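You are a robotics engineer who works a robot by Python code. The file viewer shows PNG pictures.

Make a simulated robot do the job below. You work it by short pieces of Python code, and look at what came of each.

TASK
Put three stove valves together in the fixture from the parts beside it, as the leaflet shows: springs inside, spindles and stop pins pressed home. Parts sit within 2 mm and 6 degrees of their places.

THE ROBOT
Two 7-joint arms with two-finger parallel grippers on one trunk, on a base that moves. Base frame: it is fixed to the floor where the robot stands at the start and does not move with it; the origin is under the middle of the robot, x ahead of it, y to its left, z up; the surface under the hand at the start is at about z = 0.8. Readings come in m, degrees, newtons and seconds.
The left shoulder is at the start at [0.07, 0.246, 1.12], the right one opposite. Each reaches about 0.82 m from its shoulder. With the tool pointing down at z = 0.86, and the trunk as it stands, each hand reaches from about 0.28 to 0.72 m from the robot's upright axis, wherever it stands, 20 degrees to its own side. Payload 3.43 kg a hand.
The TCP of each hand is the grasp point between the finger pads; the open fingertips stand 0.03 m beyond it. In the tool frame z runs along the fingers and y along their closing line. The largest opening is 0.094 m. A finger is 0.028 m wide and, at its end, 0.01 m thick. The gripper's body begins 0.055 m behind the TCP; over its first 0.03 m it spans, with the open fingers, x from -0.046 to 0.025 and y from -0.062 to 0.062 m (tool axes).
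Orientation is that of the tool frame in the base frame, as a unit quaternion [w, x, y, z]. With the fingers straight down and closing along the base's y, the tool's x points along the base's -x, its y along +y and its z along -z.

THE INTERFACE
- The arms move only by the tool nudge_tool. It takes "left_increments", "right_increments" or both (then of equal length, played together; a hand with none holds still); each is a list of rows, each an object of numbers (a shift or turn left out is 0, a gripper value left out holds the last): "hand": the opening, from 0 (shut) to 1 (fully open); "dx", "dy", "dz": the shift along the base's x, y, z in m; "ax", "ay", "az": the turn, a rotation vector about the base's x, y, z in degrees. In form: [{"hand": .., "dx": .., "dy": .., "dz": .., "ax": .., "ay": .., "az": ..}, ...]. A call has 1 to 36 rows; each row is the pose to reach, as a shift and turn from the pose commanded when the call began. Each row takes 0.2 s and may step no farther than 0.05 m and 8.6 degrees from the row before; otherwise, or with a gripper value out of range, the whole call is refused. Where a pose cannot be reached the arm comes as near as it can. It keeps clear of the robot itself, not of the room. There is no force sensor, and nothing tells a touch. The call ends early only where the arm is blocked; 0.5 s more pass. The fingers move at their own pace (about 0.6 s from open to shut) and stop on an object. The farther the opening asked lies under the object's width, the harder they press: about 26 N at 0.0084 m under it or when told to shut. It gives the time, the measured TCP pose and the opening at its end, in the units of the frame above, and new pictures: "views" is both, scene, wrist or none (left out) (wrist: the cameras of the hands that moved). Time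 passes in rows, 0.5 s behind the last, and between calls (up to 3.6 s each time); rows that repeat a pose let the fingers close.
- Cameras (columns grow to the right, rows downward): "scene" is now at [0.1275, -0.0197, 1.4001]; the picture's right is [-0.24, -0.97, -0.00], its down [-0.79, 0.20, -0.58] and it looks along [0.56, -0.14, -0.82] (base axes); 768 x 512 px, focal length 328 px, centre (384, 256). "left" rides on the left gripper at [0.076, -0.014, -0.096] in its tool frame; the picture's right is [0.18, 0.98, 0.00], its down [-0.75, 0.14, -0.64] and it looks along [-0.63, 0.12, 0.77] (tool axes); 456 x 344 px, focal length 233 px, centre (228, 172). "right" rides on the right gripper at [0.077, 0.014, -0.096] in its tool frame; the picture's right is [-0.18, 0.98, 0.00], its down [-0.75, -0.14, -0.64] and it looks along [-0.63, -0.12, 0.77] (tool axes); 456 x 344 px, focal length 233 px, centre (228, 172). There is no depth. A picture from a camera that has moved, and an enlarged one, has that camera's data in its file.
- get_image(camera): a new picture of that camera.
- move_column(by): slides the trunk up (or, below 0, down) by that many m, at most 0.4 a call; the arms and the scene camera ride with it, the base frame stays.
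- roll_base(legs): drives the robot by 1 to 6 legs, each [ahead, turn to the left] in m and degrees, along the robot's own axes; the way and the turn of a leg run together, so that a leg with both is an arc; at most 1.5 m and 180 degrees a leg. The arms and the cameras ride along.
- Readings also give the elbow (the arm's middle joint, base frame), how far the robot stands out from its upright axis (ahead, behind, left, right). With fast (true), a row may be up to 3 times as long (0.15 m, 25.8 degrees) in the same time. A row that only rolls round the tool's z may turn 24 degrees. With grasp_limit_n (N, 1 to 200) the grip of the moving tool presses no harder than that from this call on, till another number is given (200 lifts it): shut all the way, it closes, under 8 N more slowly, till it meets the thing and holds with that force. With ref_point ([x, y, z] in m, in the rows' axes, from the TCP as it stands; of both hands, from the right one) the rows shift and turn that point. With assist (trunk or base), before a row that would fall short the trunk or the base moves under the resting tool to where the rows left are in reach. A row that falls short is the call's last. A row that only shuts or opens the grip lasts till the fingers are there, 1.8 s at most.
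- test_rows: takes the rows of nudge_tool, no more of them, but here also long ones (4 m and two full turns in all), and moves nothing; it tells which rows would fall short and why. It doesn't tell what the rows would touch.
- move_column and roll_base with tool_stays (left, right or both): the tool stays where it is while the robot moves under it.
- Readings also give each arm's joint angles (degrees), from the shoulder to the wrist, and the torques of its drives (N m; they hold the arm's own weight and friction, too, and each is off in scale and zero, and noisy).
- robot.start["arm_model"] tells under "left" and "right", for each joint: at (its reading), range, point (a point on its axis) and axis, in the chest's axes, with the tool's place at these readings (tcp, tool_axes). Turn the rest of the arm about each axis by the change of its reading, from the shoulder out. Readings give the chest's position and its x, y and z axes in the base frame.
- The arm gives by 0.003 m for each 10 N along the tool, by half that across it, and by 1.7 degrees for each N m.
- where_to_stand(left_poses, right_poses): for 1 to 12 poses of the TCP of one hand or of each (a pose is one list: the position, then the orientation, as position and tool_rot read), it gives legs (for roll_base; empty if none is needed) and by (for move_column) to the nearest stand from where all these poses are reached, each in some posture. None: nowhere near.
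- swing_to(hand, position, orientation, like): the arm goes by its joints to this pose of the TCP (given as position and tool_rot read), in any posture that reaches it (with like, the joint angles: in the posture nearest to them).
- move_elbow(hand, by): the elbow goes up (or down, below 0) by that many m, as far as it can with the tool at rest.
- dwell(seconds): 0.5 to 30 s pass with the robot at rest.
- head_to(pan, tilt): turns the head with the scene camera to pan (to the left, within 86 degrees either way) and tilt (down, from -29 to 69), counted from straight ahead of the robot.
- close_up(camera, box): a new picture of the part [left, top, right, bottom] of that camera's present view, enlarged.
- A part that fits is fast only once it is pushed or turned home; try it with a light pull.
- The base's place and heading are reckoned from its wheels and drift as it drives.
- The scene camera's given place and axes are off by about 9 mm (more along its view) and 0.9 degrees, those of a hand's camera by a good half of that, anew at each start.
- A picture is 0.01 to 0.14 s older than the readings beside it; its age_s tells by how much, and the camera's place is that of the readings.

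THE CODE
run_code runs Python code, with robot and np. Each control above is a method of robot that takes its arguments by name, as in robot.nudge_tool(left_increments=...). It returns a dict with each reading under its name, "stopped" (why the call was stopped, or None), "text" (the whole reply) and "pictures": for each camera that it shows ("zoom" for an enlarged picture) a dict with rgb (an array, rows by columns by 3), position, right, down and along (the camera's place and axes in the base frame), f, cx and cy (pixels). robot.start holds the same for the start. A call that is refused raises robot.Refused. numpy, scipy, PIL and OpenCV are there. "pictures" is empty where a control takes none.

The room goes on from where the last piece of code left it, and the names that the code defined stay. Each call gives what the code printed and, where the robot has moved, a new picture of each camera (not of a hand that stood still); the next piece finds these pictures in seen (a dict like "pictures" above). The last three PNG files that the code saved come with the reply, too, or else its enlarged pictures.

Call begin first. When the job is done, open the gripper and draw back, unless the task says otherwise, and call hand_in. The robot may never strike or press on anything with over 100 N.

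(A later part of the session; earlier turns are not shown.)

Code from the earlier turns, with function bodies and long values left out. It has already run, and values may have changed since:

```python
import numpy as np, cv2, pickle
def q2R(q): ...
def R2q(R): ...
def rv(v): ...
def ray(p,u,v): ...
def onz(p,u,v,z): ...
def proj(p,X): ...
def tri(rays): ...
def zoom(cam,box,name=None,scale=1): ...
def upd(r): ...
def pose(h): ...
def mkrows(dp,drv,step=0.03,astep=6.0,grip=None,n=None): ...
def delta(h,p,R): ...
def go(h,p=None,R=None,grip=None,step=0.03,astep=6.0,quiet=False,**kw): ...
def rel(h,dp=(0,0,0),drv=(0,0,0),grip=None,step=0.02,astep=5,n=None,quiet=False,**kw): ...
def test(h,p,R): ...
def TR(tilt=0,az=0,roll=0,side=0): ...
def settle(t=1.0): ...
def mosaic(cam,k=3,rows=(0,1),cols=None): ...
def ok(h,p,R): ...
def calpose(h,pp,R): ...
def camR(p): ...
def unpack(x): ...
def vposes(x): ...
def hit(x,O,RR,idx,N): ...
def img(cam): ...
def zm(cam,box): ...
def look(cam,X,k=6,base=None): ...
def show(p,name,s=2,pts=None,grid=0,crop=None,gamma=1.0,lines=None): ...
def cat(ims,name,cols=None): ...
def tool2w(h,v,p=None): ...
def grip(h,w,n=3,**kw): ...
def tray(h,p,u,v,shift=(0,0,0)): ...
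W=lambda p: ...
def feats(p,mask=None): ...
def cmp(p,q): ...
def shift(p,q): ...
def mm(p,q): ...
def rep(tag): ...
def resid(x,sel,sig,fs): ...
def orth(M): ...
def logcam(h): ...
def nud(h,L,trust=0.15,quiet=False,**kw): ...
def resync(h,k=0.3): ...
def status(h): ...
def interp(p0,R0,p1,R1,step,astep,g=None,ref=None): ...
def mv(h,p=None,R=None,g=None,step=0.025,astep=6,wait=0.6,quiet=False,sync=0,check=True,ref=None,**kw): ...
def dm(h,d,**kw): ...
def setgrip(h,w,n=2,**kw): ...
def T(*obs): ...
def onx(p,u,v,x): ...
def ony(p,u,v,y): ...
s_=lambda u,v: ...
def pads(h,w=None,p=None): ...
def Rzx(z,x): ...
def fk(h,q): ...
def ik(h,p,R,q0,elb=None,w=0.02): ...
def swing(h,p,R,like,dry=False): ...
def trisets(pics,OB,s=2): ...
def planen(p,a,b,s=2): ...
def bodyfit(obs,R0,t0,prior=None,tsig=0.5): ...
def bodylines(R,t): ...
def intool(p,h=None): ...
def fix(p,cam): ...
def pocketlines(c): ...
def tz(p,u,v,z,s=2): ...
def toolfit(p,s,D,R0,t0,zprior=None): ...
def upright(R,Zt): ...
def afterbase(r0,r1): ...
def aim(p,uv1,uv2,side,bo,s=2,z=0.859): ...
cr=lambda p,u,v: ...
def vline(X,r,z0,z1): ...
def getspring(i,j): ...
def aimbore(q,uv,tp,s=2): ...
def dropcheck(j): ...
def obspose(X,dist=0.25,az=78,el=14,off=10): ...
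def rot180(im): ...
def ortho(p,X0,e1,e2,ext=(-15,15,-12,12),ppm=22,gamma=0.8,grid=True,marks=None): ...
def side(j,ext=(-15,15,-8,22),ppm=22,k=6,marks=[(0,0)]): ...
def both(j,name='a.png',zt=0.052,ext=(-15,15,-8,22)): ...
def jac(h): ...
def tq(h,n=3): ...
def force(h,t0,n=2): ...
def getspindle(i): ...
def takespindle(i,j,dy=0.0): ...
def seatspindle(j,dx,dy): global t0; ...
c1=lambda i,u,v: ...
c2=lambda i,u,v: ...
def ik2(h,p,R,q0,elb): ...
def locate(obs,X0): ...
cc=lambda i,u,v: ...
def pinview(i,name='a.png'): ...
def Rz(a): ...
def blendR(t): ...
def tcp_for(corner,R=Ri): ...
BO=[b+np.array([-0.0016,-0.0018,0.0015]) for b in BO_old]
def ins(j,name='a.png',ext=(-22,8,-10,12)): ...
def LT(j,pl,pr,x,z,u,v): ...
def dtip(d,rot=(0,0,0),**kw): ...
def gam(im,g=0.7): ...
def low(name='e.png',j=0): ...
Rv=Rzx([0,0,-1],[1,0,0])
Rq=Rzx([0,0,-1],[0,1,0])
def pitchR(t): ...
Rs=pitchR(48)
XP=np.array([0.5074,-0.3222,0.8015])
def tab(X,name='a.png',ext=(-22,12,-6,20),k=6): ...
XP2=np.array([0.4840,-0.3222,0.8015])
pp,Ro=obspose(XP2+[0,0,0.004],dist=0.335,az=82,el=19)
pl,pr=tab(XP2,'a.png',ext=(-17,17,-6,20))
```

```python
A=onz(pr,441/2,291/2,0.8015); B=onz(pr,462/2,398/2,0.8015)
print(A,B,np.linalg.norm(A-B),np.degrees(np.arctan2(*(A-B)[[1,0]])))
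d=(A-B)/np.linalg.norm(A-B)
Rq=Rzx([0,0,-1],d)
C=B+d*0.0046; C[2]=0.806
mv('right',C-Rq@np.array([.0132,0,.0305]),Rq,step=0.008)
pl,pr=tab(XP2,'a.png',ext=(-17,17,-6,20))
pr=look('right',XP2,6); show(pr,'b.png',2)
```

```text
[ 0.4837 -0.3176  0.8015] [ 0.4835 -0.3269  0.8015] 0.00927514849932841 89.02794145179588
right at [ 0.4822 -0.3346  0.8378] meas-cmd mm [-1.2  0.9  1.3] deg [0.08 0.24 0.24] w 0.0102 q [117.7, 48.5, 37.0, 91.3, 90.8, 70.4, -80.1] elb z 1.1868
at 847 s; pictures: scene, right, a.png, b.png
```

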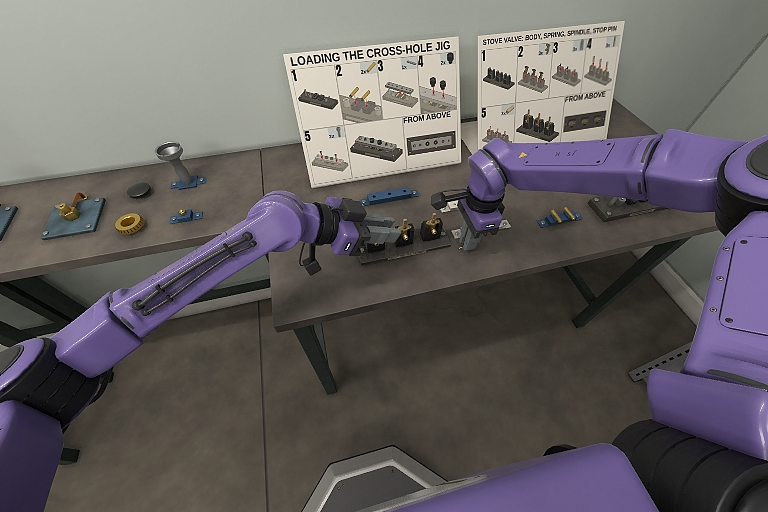

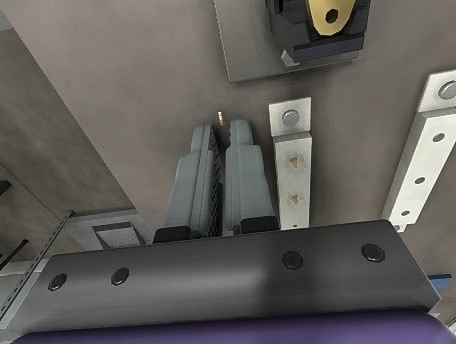

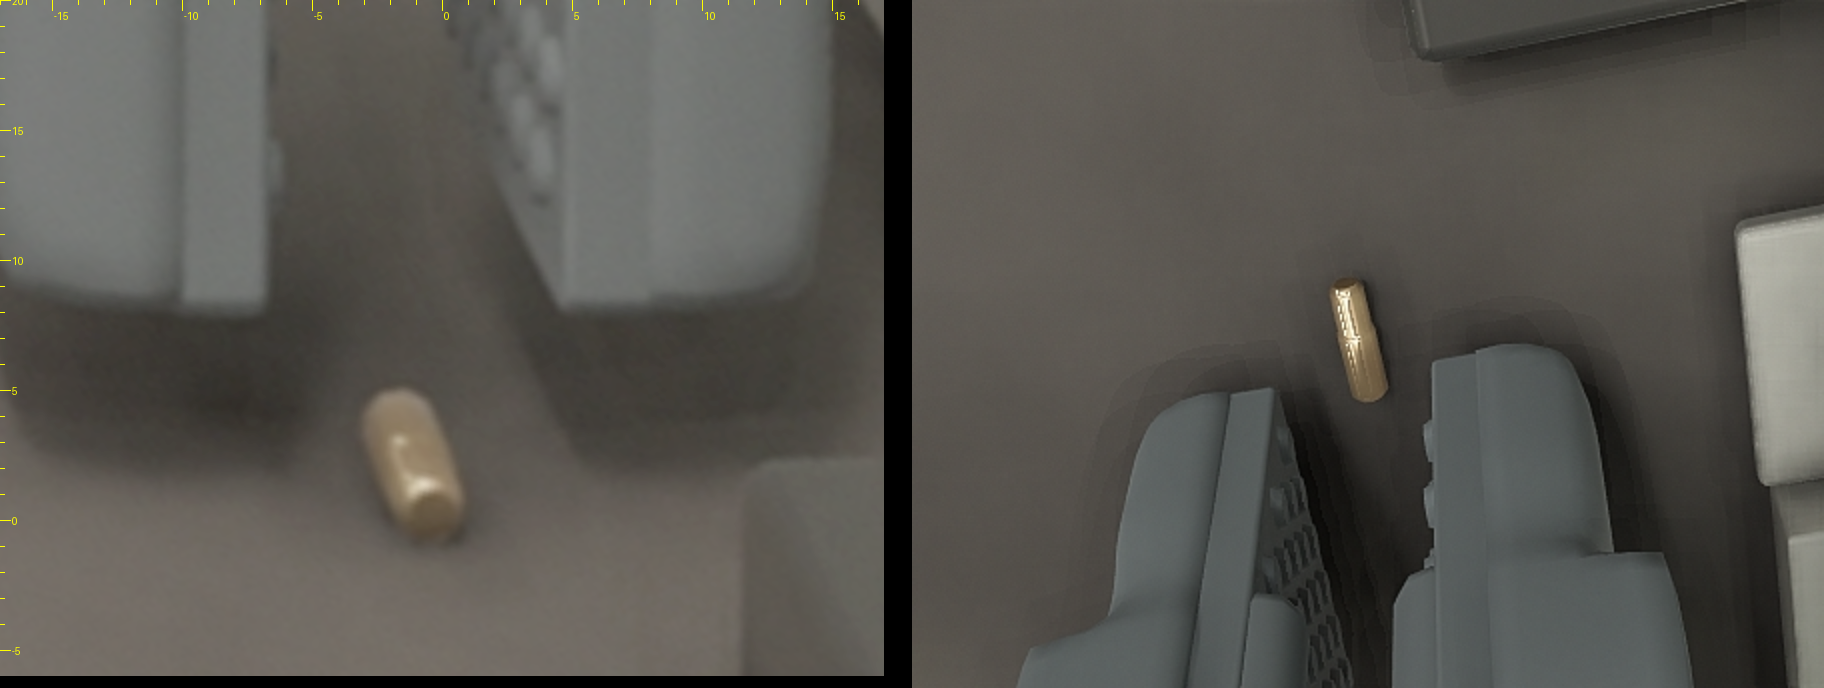

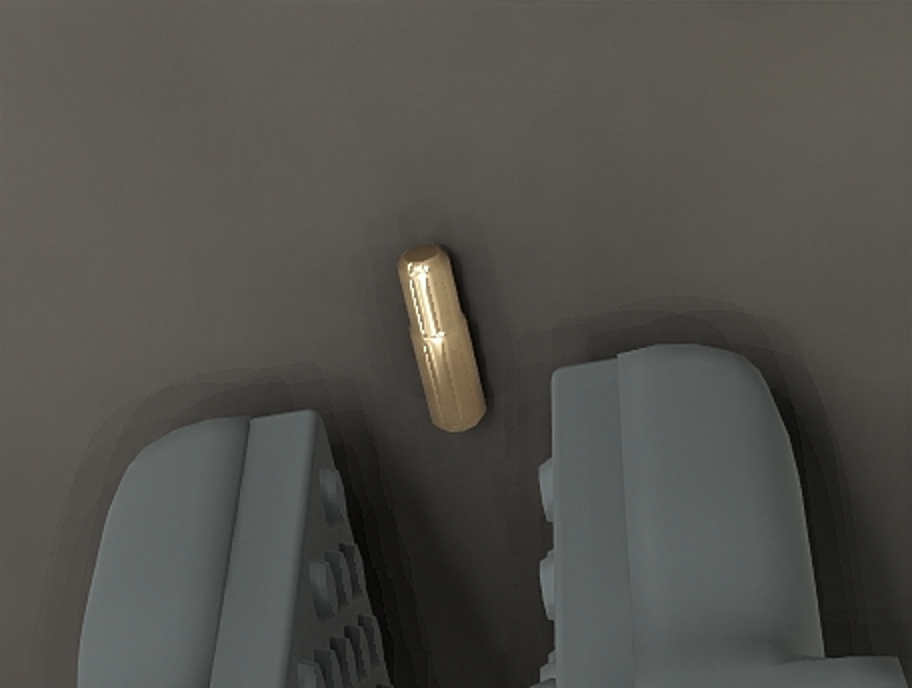

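```python
dm('right',[0,0,-6.3],step=0.0015)
def tab2(name='a.png'):
    pl=look('left',XP2+[0,0,0.003],6)
    a=ortho(pl,np.array([XP2[0],XP2[1],0.80]),np.array([1,0,0]),np.array([0,0,1]),ext=(-12,10,-4,13),ppm=40,gamma=0.7)
    pr=look('right',XP2,6)
    cat([a,show(pr,None,2)],name)
    return pl,pr
t0=tq('right')
pl,pr=tab2()
```

```text
right at [ 0.4837 -0.3349  0.8304] meas-cmd mm [0.3 0.6 0.2] deg [0.08 0.24 0.24] w 0.0102 q [116.8, 48.4, 37.1, 91.1, 90.7, 69.6, -79.7] elb z 1.1845
at 850 s; pictures: scene, right, a.png
```

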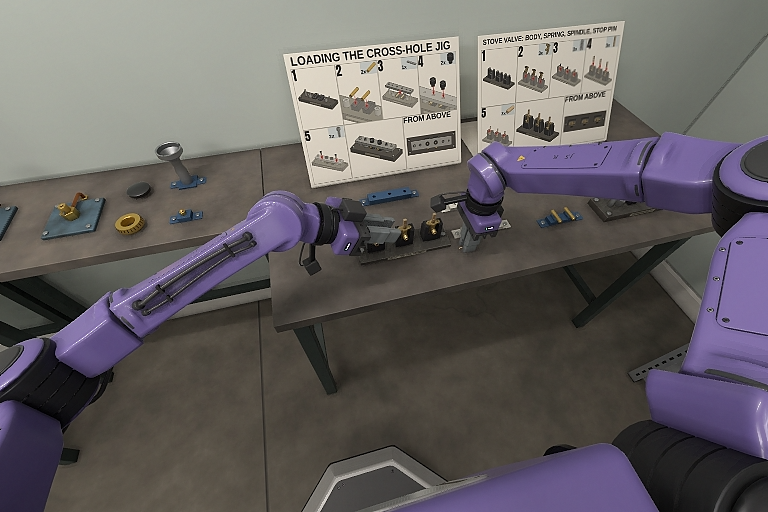

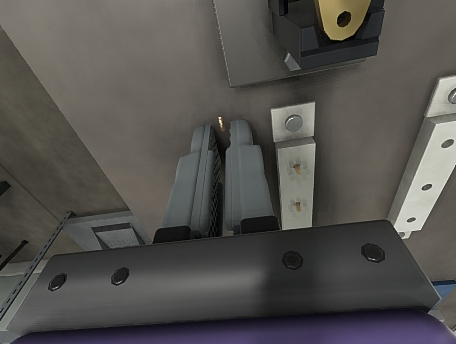

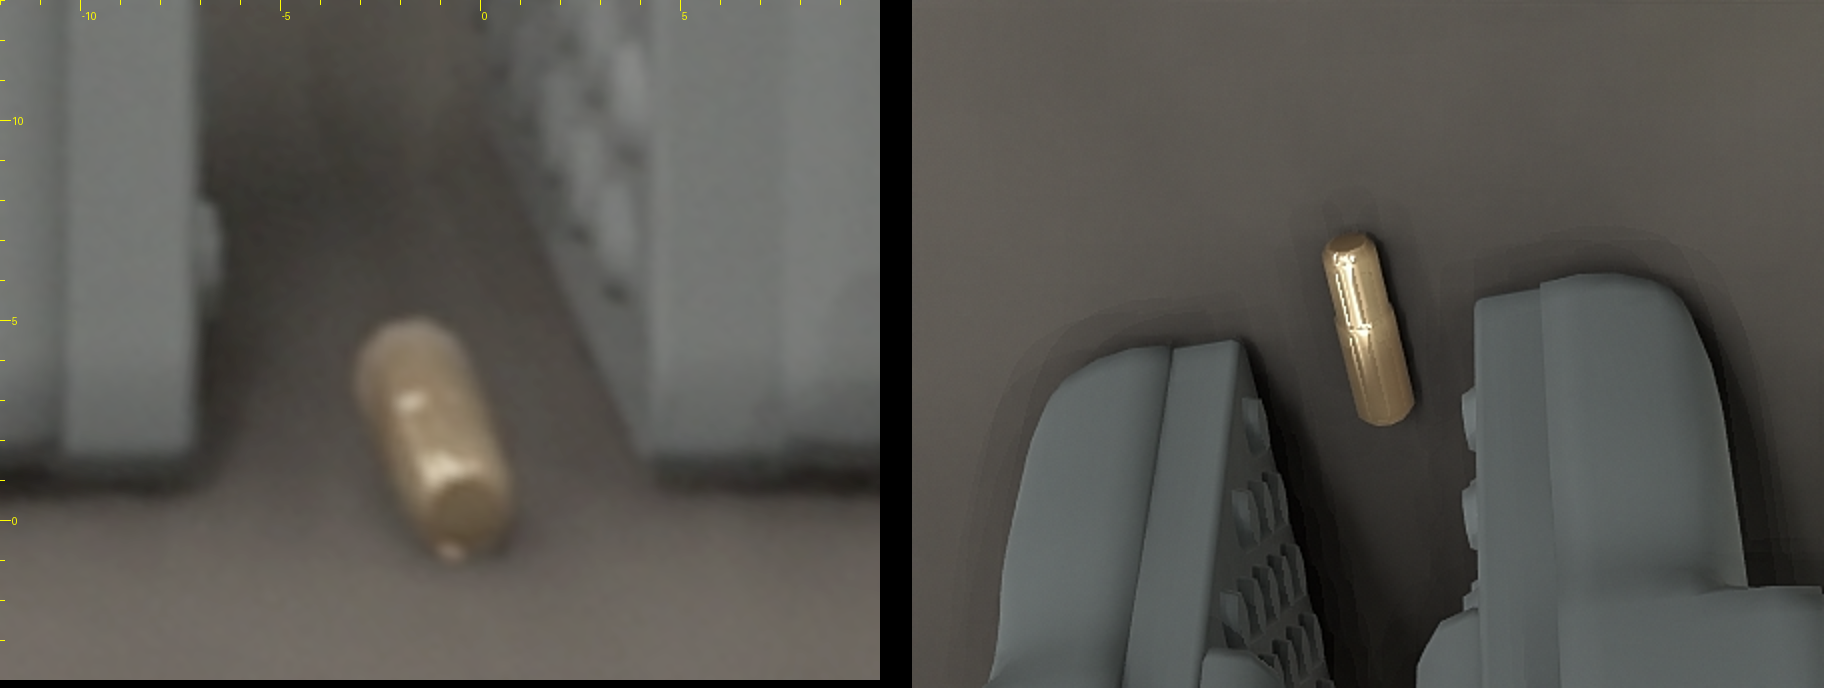

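```python
dm('right',[0.2,-0.6,-1.2],step=0.0005)
print(force('right',t0))
pl,pr=tab2()
```

```text
right at [ 0.4838 -0.335   0.83  ] meas-cmd mm [0.2 1.1 1. ] deg [0.   0.16 0.24] w 0.0102 q [116.6, 48.4, 37.1, 91.0, 90.7, 69.4, -79.7] elb z 1.1838
[-0.3  0.3 -3.1]
at 852 s; pictures: scene, a.png
```

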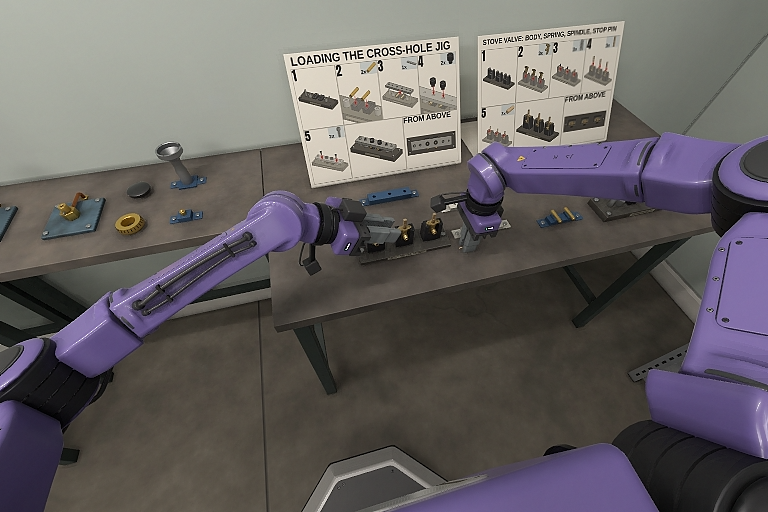

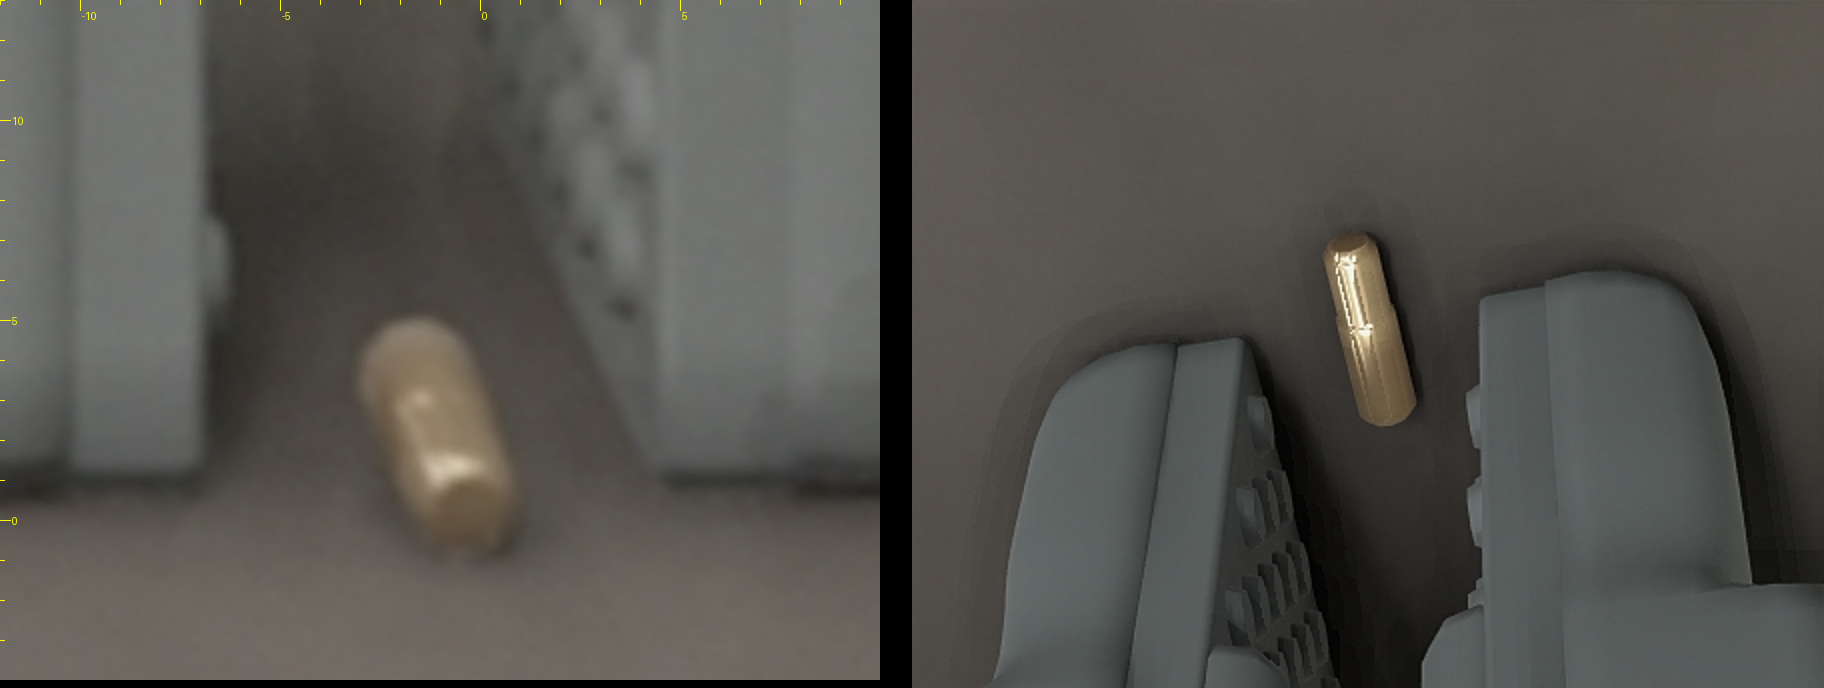

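```python
setgrip('right',0.005,2,grasp_limit_n=15)
setgrip('right',0.0,5)
status('right')
pl,pr=tab2('b.png')
```

```text
right at [ 0.4832 -0.336   0.8304] meas-cmd mm [-0.4  0.1  1.4] deg [0.   0.16 0.24] w 0.0021 q [116.6, 48.3, 37.2, 90.8, 90.8, 69.6, -79.9] elb z 1.1825
at 855 s; pictures: scene, right, b.png
```

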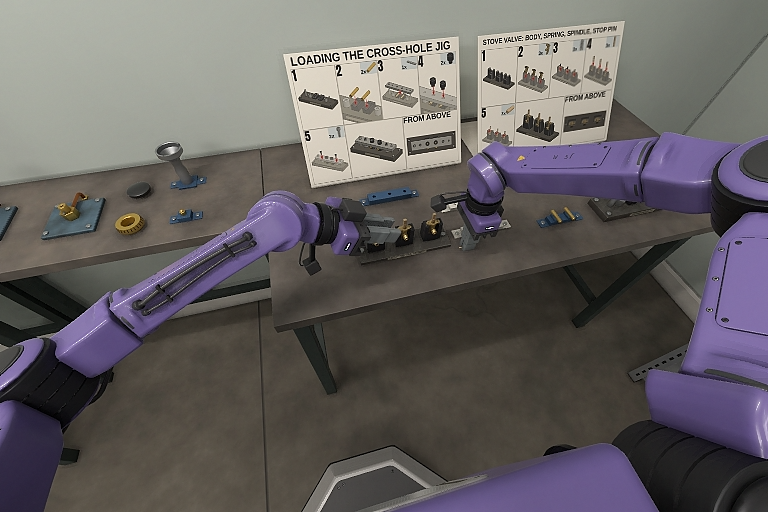

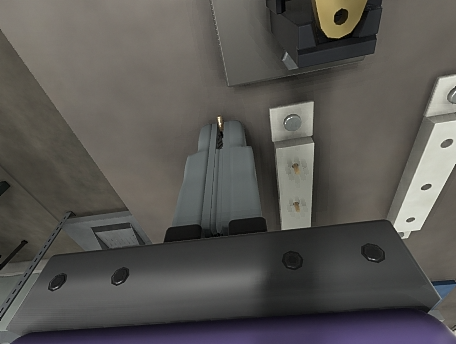

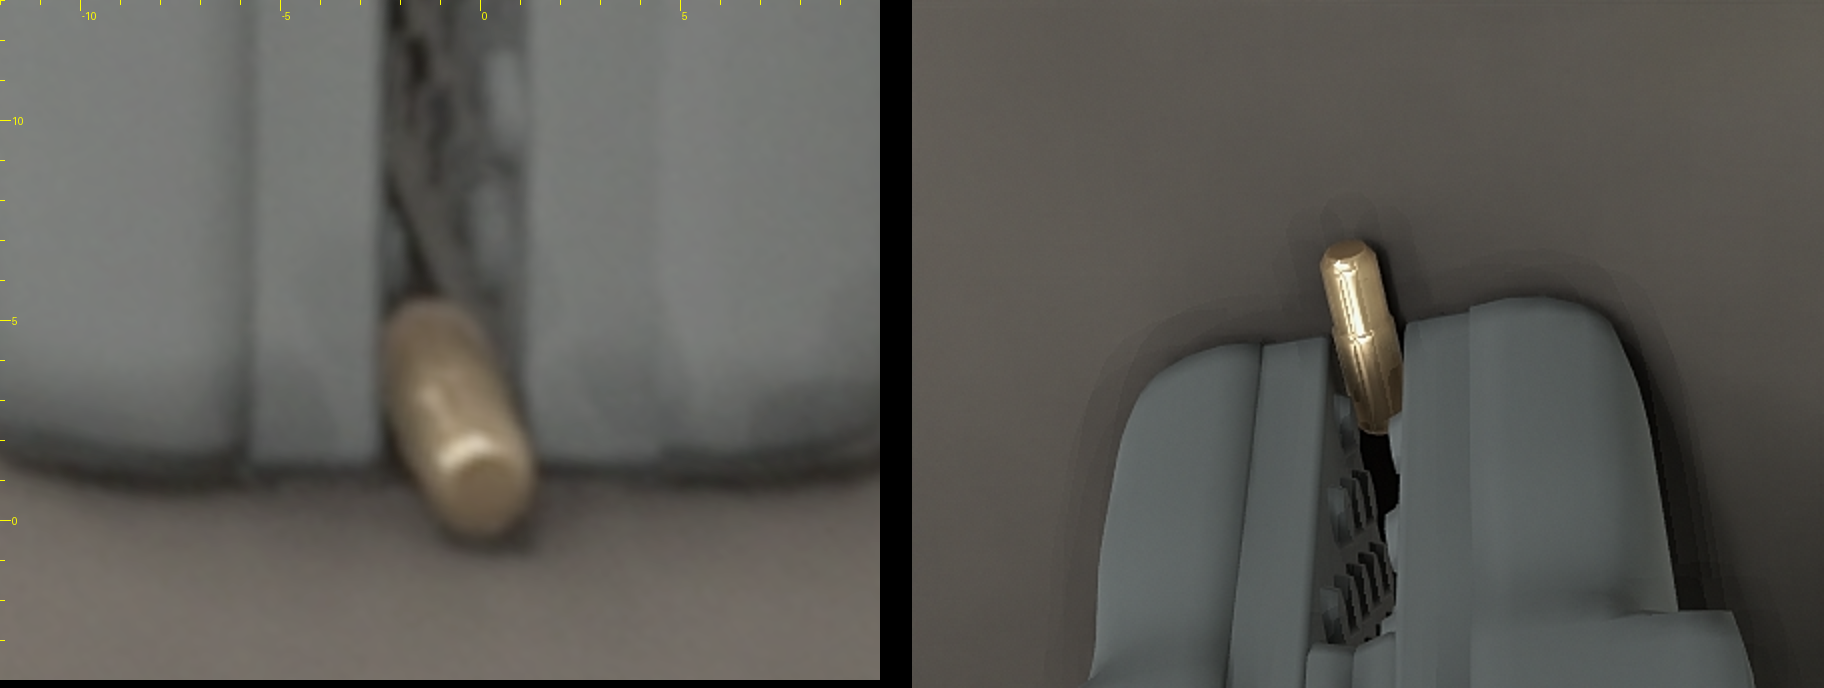

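```python
dm('right',[0,0,6],step=0.001)
pl,pr=tab2('b.png')
```

```text
right at [ 0.4819 -0.3355  0.8362] meas-cmd mm [-1.7  0.6  1.2] deg [0.   0.16 0.24] w 0.0021 q [117.6, 48.6, 37.0, 91.3, 90.7, 70.3, -80.1] elb z 1.1867
at 857 s; pictures: scene, right, b.png
```

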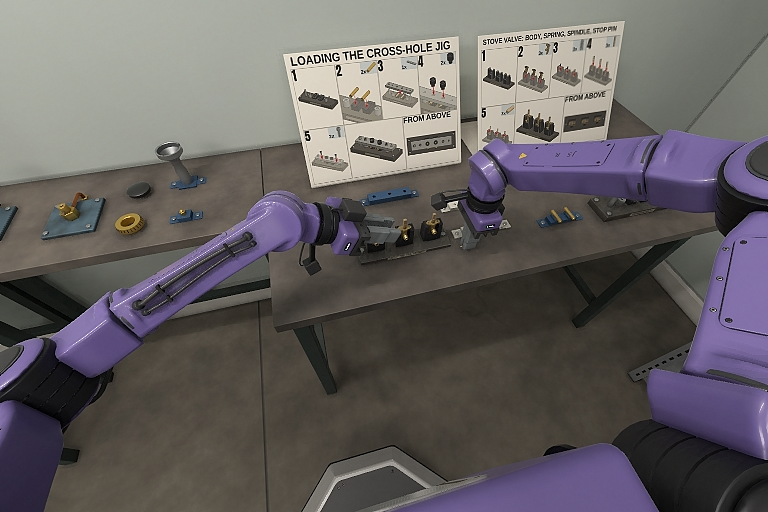

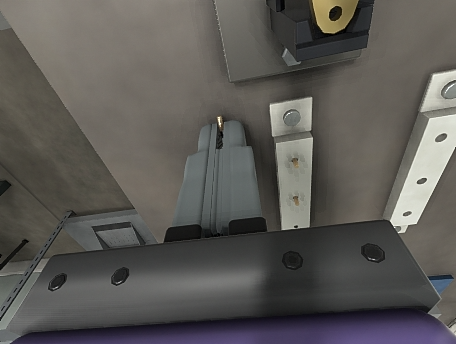

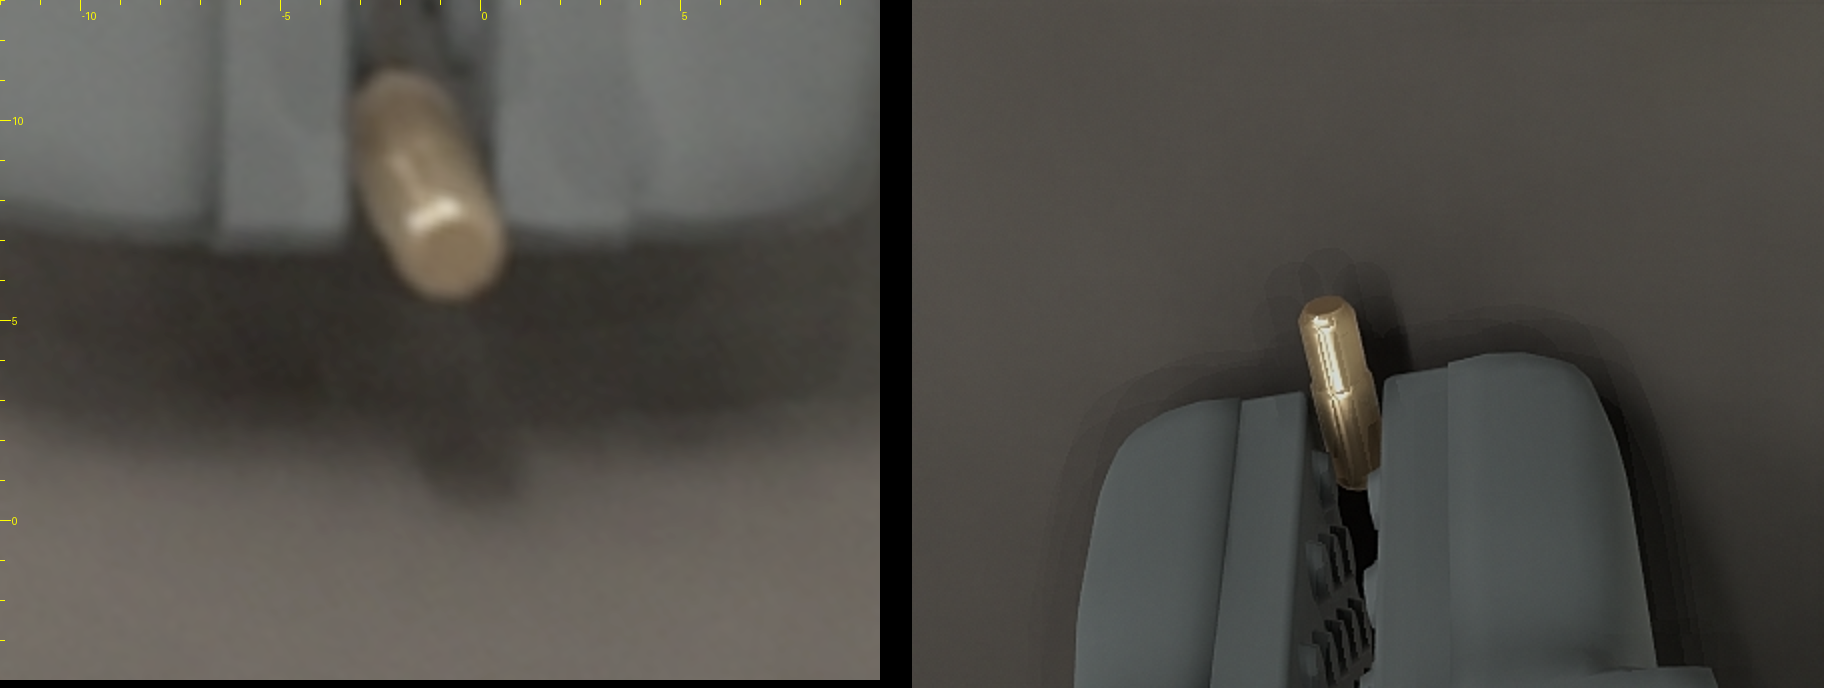

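```python
mv('right',[0.480,-0.336,0.915],Rq,step=0.02)
mv('right',[0.480,-0.32,0.915],Rv)
pp,Ro=obspose(BO[0]+np.array([-0.003,0,.003]),dist=0.28)
mv('left',pp,Ro,step=0.015)
corv=np.array([.0132,0,.0305])
mv('right',BO[0]+[-0.030,0,0.012]-Rv@corv,Rv,step=0.015)
def ins(j,name='a.png',ext=(-22,8,-10,12),k=6):
    pl=look('left',BO[j]+[(ext[0]+ext[1])/2000,0,0.002],6)
    a=ortho(pl,BO[j],np.array([1,0,0]),np.array([0,0,1]),ext=ext,ppm=900/(ext[1]-ext[0]))
    pr=look('right',BO[j]+[-0.006,0,0.002],k)
    cat([a,show(pr,None,2)],name)
    return pl,pr
pl,pr=ins(0,ext=(-38,8,-10,24),k=3.5)
```

```text
right at [ 0.4796 -0.3356  0.9149] meas-cmd mm [-0.4  0.4 -0.1] deg [0.   0.16 0.24] w 0.0021 q [129.0, 50.6, 36.3, 94.7, 90.5, 81.0, -84.4] elb z 1.2178
right at [ 0.4814 -0.32    0.9159] meas-cmd mm [1.4 0.  0.9] deg [0.   0.11 0.46] w 0.0021 q [128.6, 48.5, 36.6, 94.9, 91.9, 79.9, 6.5] elb z 1.2195
left at [ 0.5035 -0.1122  0.9635] meas-cmd mm [ 0.1 -0.6  0.8] deg [-0.09 -0.4   0.07] w 0.0199 q [64.6, 22.7, 110.3, 88.4, -74.4, -42.9, -20.1] elb z 1.0078
right at [ 0.4807 -0.2609  0.9045] meas-cmd mm [ 0.2 -0.3  0. ] deg [0.   0.11 0.46] w 0.0021 q [124.7, 42.4, 40.7, 96.5, 92.9, 77.1, 15.4] elb z 1.2257
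at 867 s; pictures: scene, right, left, a.png
```

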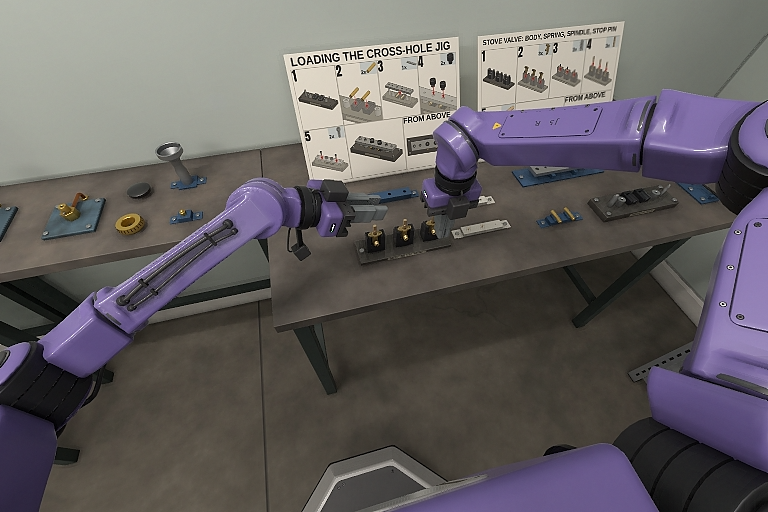

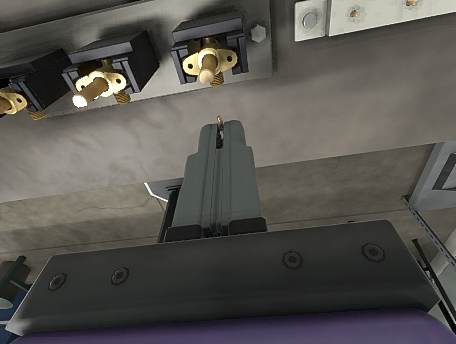

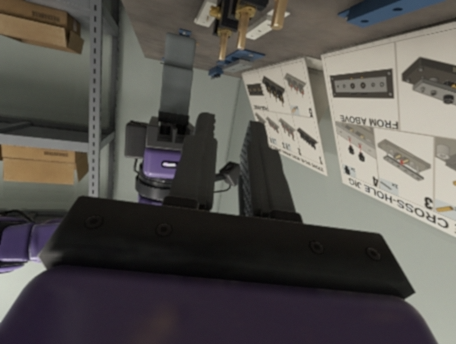

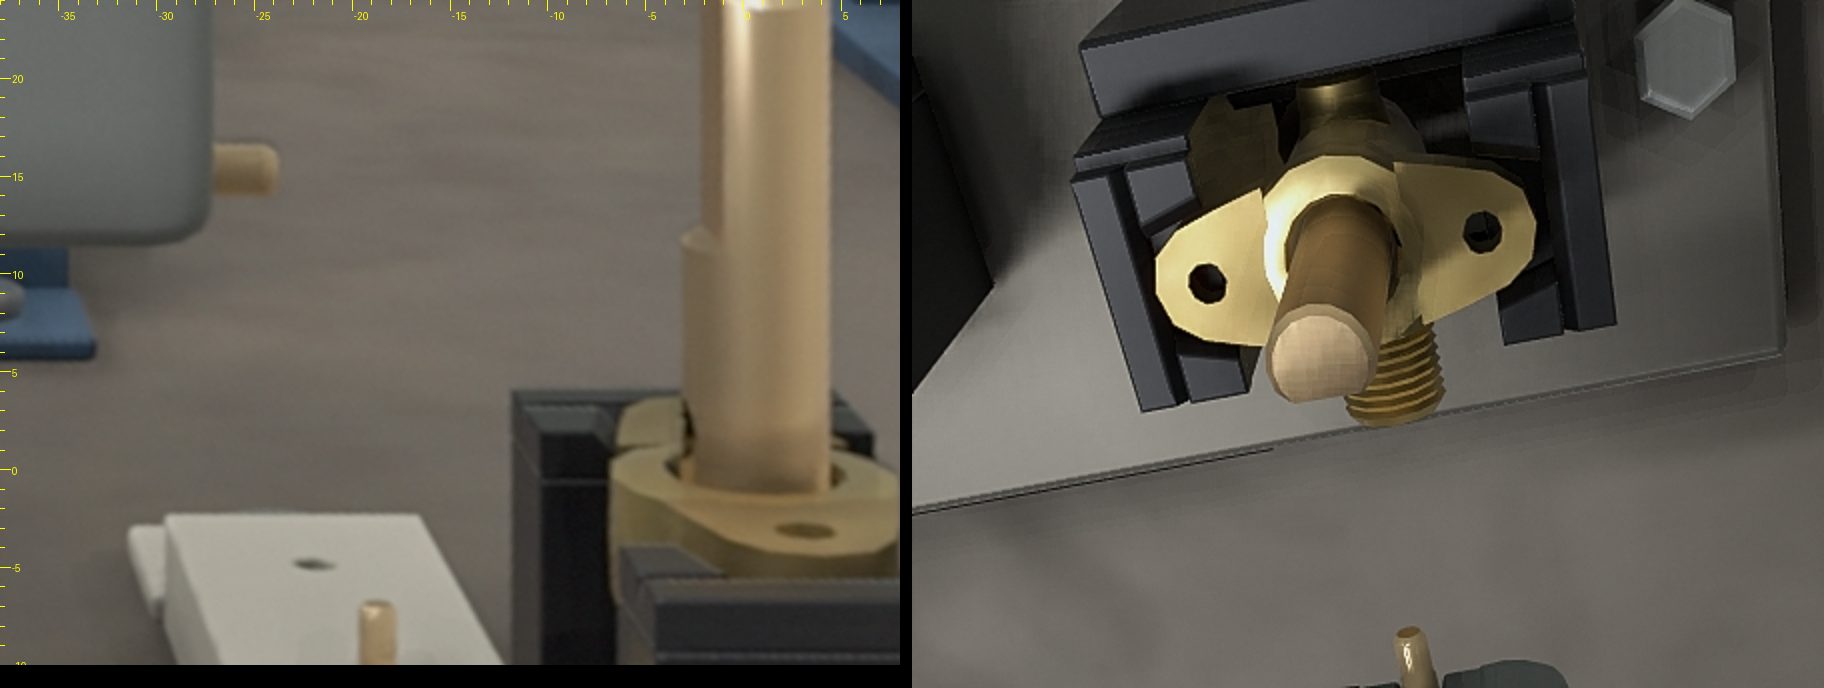

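```python
def rel(P,j=0): return np.round((np.array(P)-BO[j])*1000,2)
e1=onz(pr,295/2,284/2,BO[0][2]); e2=onz(pr,570/2,231/2,BO[0][2])
print(rel(e1),rel(e2),rel((e1+e2)/2),np.linalg.norm(e1-e2), np.degrees(np.arctan2(*(e1-e2)[[1,0]]))-90)
print('tip',LT(0,pl,pr,-23.8,15.3,497,634))
print('ear L',LT(0,pl,pr,3.1,-3.1,295,284))
pt=look('right',tool2w('right',np.array([.015,0,.029])),6)
show(pt,'b.png',2)
```

```text
[-0.02 11.56  0.  ] [  0.03 -10.07   0.  ] [0.01 0.74 0.  ] 0.021631906299120953 0.13637287787794605
tip (array([-23.97,   0.02,  15.39]), array([0.19, 0.19]))
ear L (array([ 0.21, 11.56,  0.18]), array([0.19, 0.19]))
at 867 s; pictures: b.png
```

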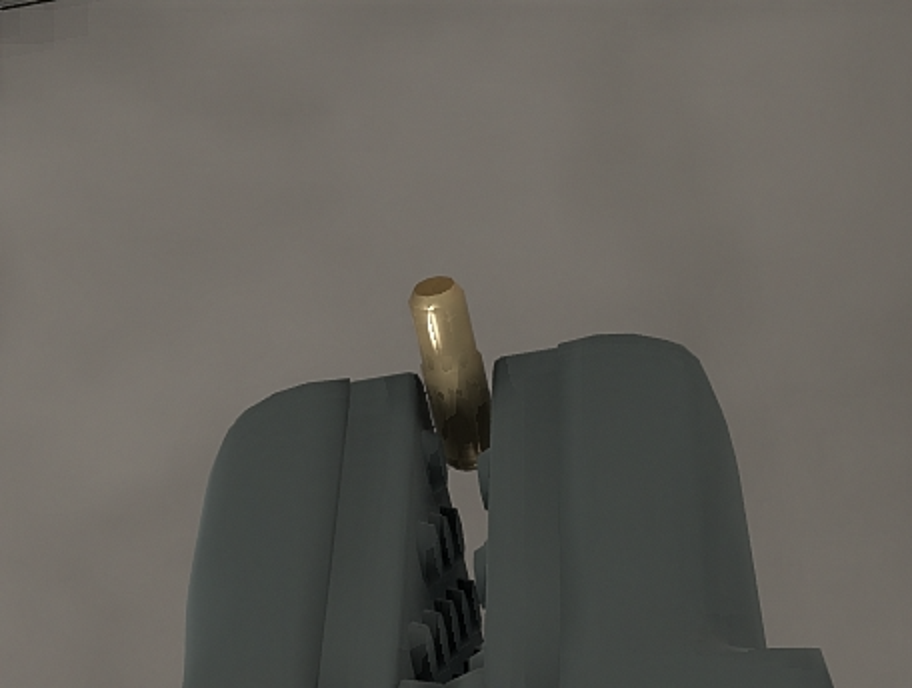

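```python
Wt=onz(pt,217,143,BO[0][2]+0.01539); print(rel(Wt))
def camax(p): return np.array([p['right'],p['down'],p['along']]).T
# offset of the tip in the axes of the plain right camera
pf=img('right')
tipC=camax(pf).T@(Wt-np.array(pf['position']))
def tipW():
    pf=img('right'); return np.array(pf['position'])+camax(pf)@tipC
print(rel(tipW()))
tipT=np.array([.0178,0,.0289])
dtip([15,0.7,-11.8],rot=(0,2,0),step=0.005)
pl,pr=ins(0,k=5)
print(rel(tipW()))
```

```text
[-24.01   0.01  15.39]
[-24.01   0.01  15.39]
right at [ 0.4978 -0.2588  0.8942] meas-cmd mm [1.3 1.1 0.9] deg [ 0.   -0.17  0.23] w 0.0021 q [120.7, 39.1, 41.8, 90.1, 95.0, 78.2, 12.2] elb z 1.2163
[-8.13  1.2   4.1 ]
at 869 s; pictures: scene, right, a.png
```

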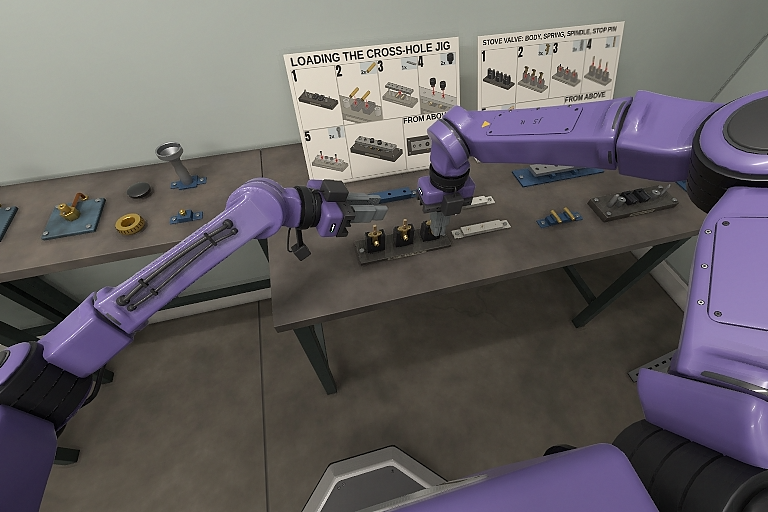

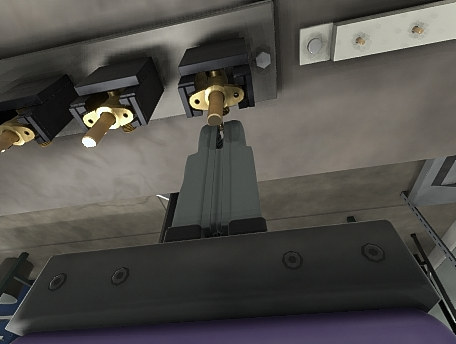

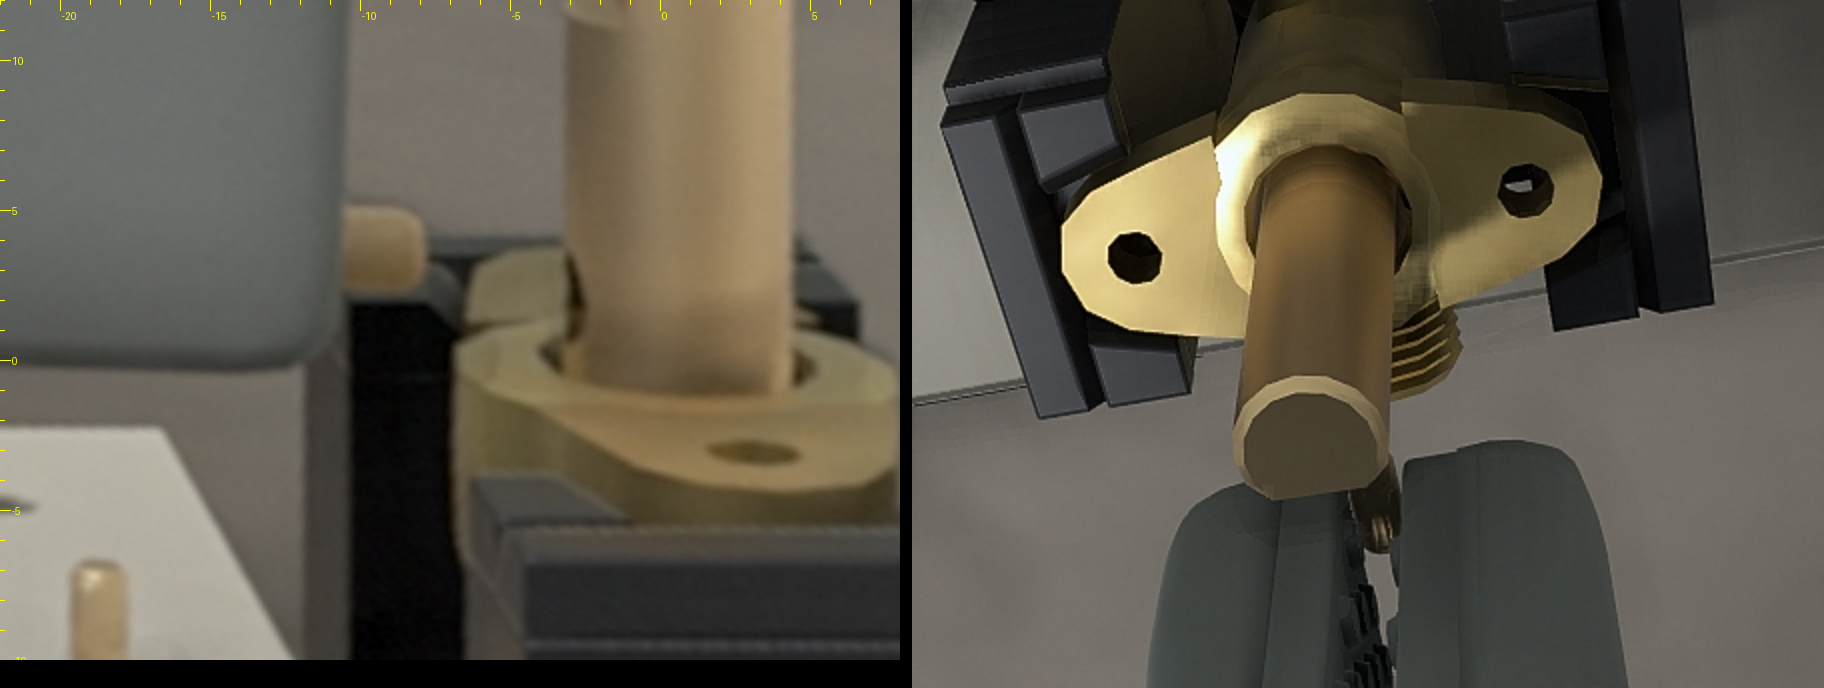

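```python
import cv2
from scipy import ndimage as ndi
def rect(p,X0,ext=4.0,ppm=20):
    n=int(2*ext*ppm)+1
    g=(np.arange(n)-n//2)/ppm/1000
    XX,YY=np.meshgrid(g,g)
    P=np.stack([X0[0]+XX,X0[1]+YY,np.full_like(XX,X0[2])],-1)-np.array(p['position'])
    c=P@camax(p)
    u=p['cx']+p['f']*c[...,0]/c[...,2]; v=p['cy']+p['f']*c[...,1]/c[...,2]
    return cv2.remap(p['rgb'].astype(np.float32),(u-0.5).astype(np.float32),(v-0.5).astype(np.float32),cv2.INTER_LINEAR),g
def earc(p,X0):
    im,g=rect(p,X0); a=np.sqrt(im[...,0]+1)
    k=np.arange(-45,46)/20; r=np.hypot(*np.meshgrid(k,k))
    o=((r>1.55)&(r<1.95)).astype(np.float32); i=((r>1.0)&(r<1.4)).astype(np.float32)
    s=cv2.filter2D(a,-1,o/o.sum()-i/i.sum(),borderType=cv2.BORDER_REPLICATE)
    s[:35]=s[-35:]=-9; s[:,:35]=s[:,-35:]=-9
    iy,ix=np.unravel_index(np.argmax(s),s.shape)
    return np.array([X0[0]+g[ix],X0[1]+g[iy],X0[2]]),s.max()
def yoff(j,pr,dz):
    t=tipW(); zf=t[2]-dz/1000
    ea,sa=earc(pr,np.array([BO[j][0],BO[j][1]+0.0113,zf])); eb,sb=earc(pr,np.array([BO[j][0],BO[j][1]-0.0103,zf]))
    m=(ea+eb)/2
    print('tip-axis mm',np.round((t-m)*1000,2),'span',round(np.linalg.norm(ea-eb)*1000,2),'yaw',round(np.degrees(np.arctan2(*(ea-eb)[[1,0]]))-90,1),'score',round(float(sa),1),round(float(sb),1))
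    return t-m
yoff(0,pr,3.75)
print(rel(onz(pr,223/2,258/2,tipW()[2]-0.00375)),rel(onz(pr,614/2,190/2,tipW()[2]-0.00375)),rel(tipW()))
```

```text
tip-axis mm [-8.5   0.27  3.75] span 21.55 yaw -0.1 score 10.6 5.8
[ 0.41 11.69  0.35] [ 0.41 -9.85  0.35] [-8.13  1.2   4.1 ]
at 869 s; pictures: none, as the robot has not moved
```

```python
dtip([3.8,-0.25,-1.4],step=0.0012)
pl,pr=ins(0,k=5)
yoff(0,pr,2.3)
```

```text
right at [ 0.4998 -0.26    0.8918] meas-cmd mm [-0.5  0.1 -0.1] deg [ 0.   -0.17  0.23] w 0.0021 q [120.0, 38.6, 42.0, 89.1, 95.2, 78.1, 11.8] elb z 1.2159
tip-axis mm [-5.07  0.22  2.3 ] span 21.55 yaw 0.0 score 10.4 3.4
at 871 s; pictures: scene, right, a.png
```

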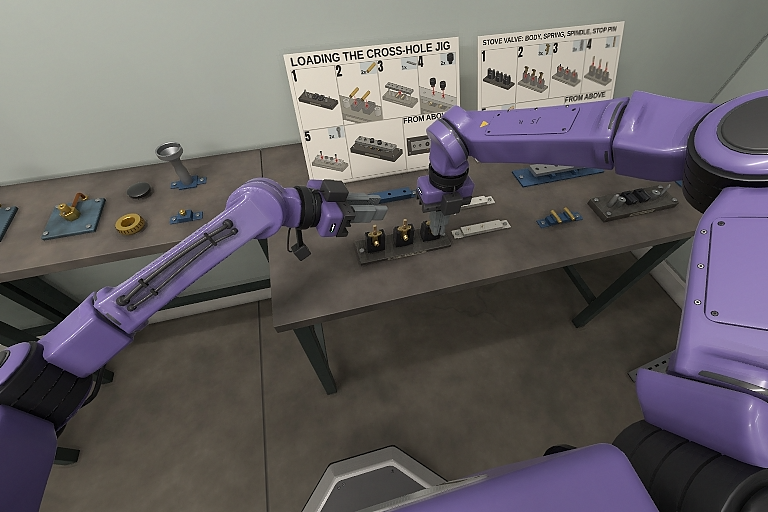

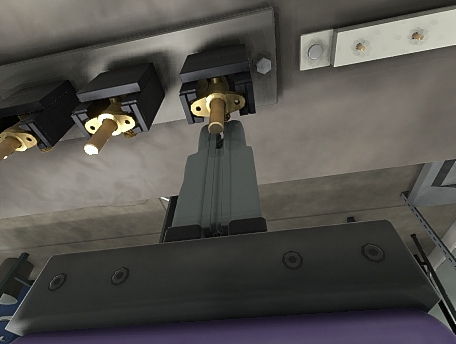

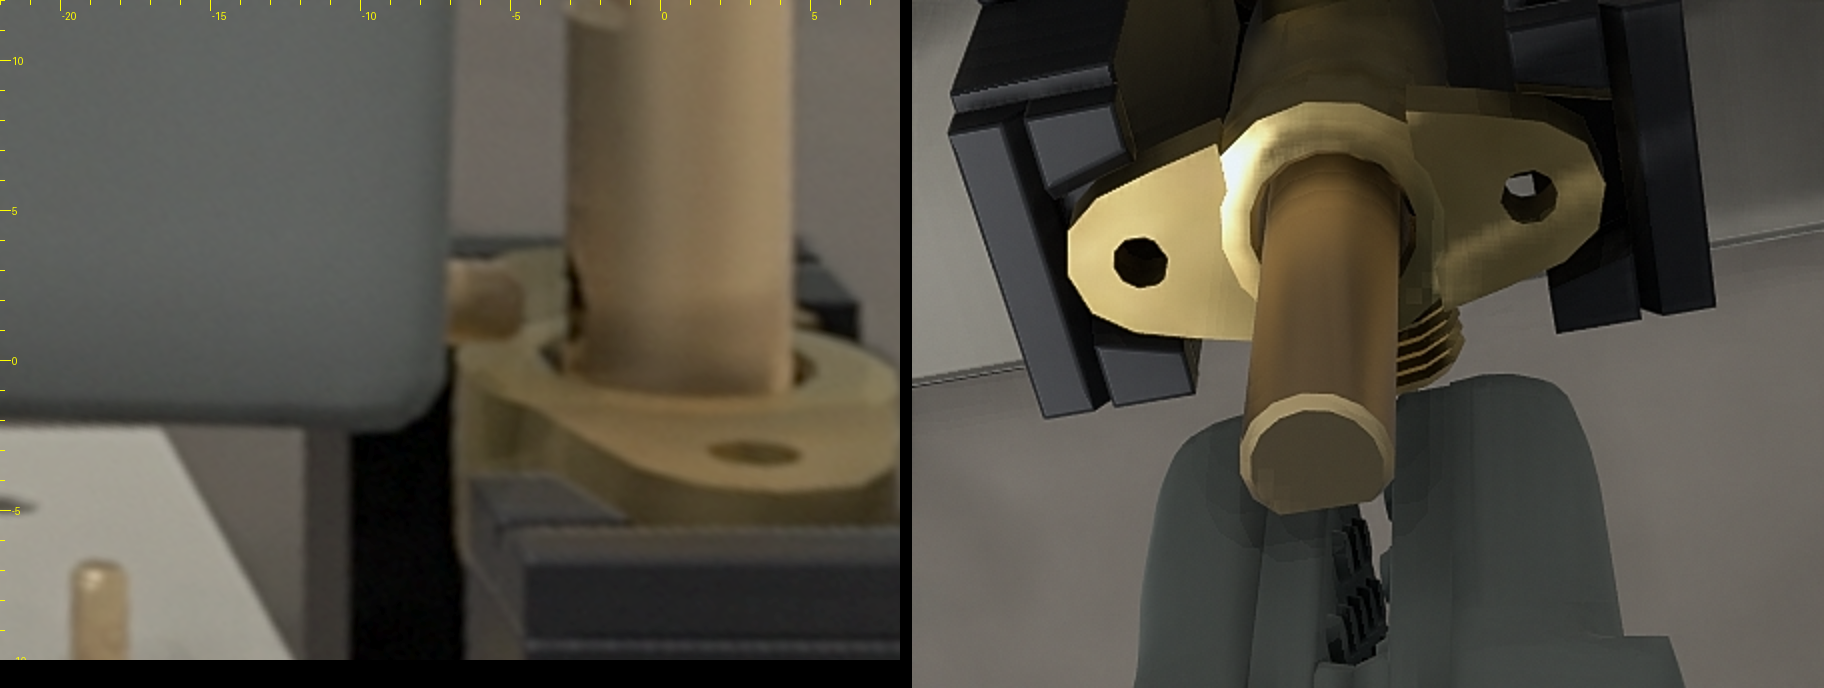

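```python
t0=tq('right')
dtip([2.5,-0.1,0.25],step=0.0006)
print(force('right',t0))
pl,pr=ins(0,k=5)
yoff(0,pr,2.1)
```

```text
right at [ 0.5034 -0.2591  0.8919] meas-cmd mm [ 0.6  1.1 -0.3] deg [ 0.   -0.17  0.23] w 0.0021 q [119.8, 38.5, 42.1, 88.7, 95.3, 78.2, 11.5] elb z 1.214
[-0.2 -0.2  0.1]
tip-axis mm [-3.6  -0.28  2.1 ] span 21.65 yaw -0.3 score 10.3 2.8
at 875 s; pictures: scene, a.png
```

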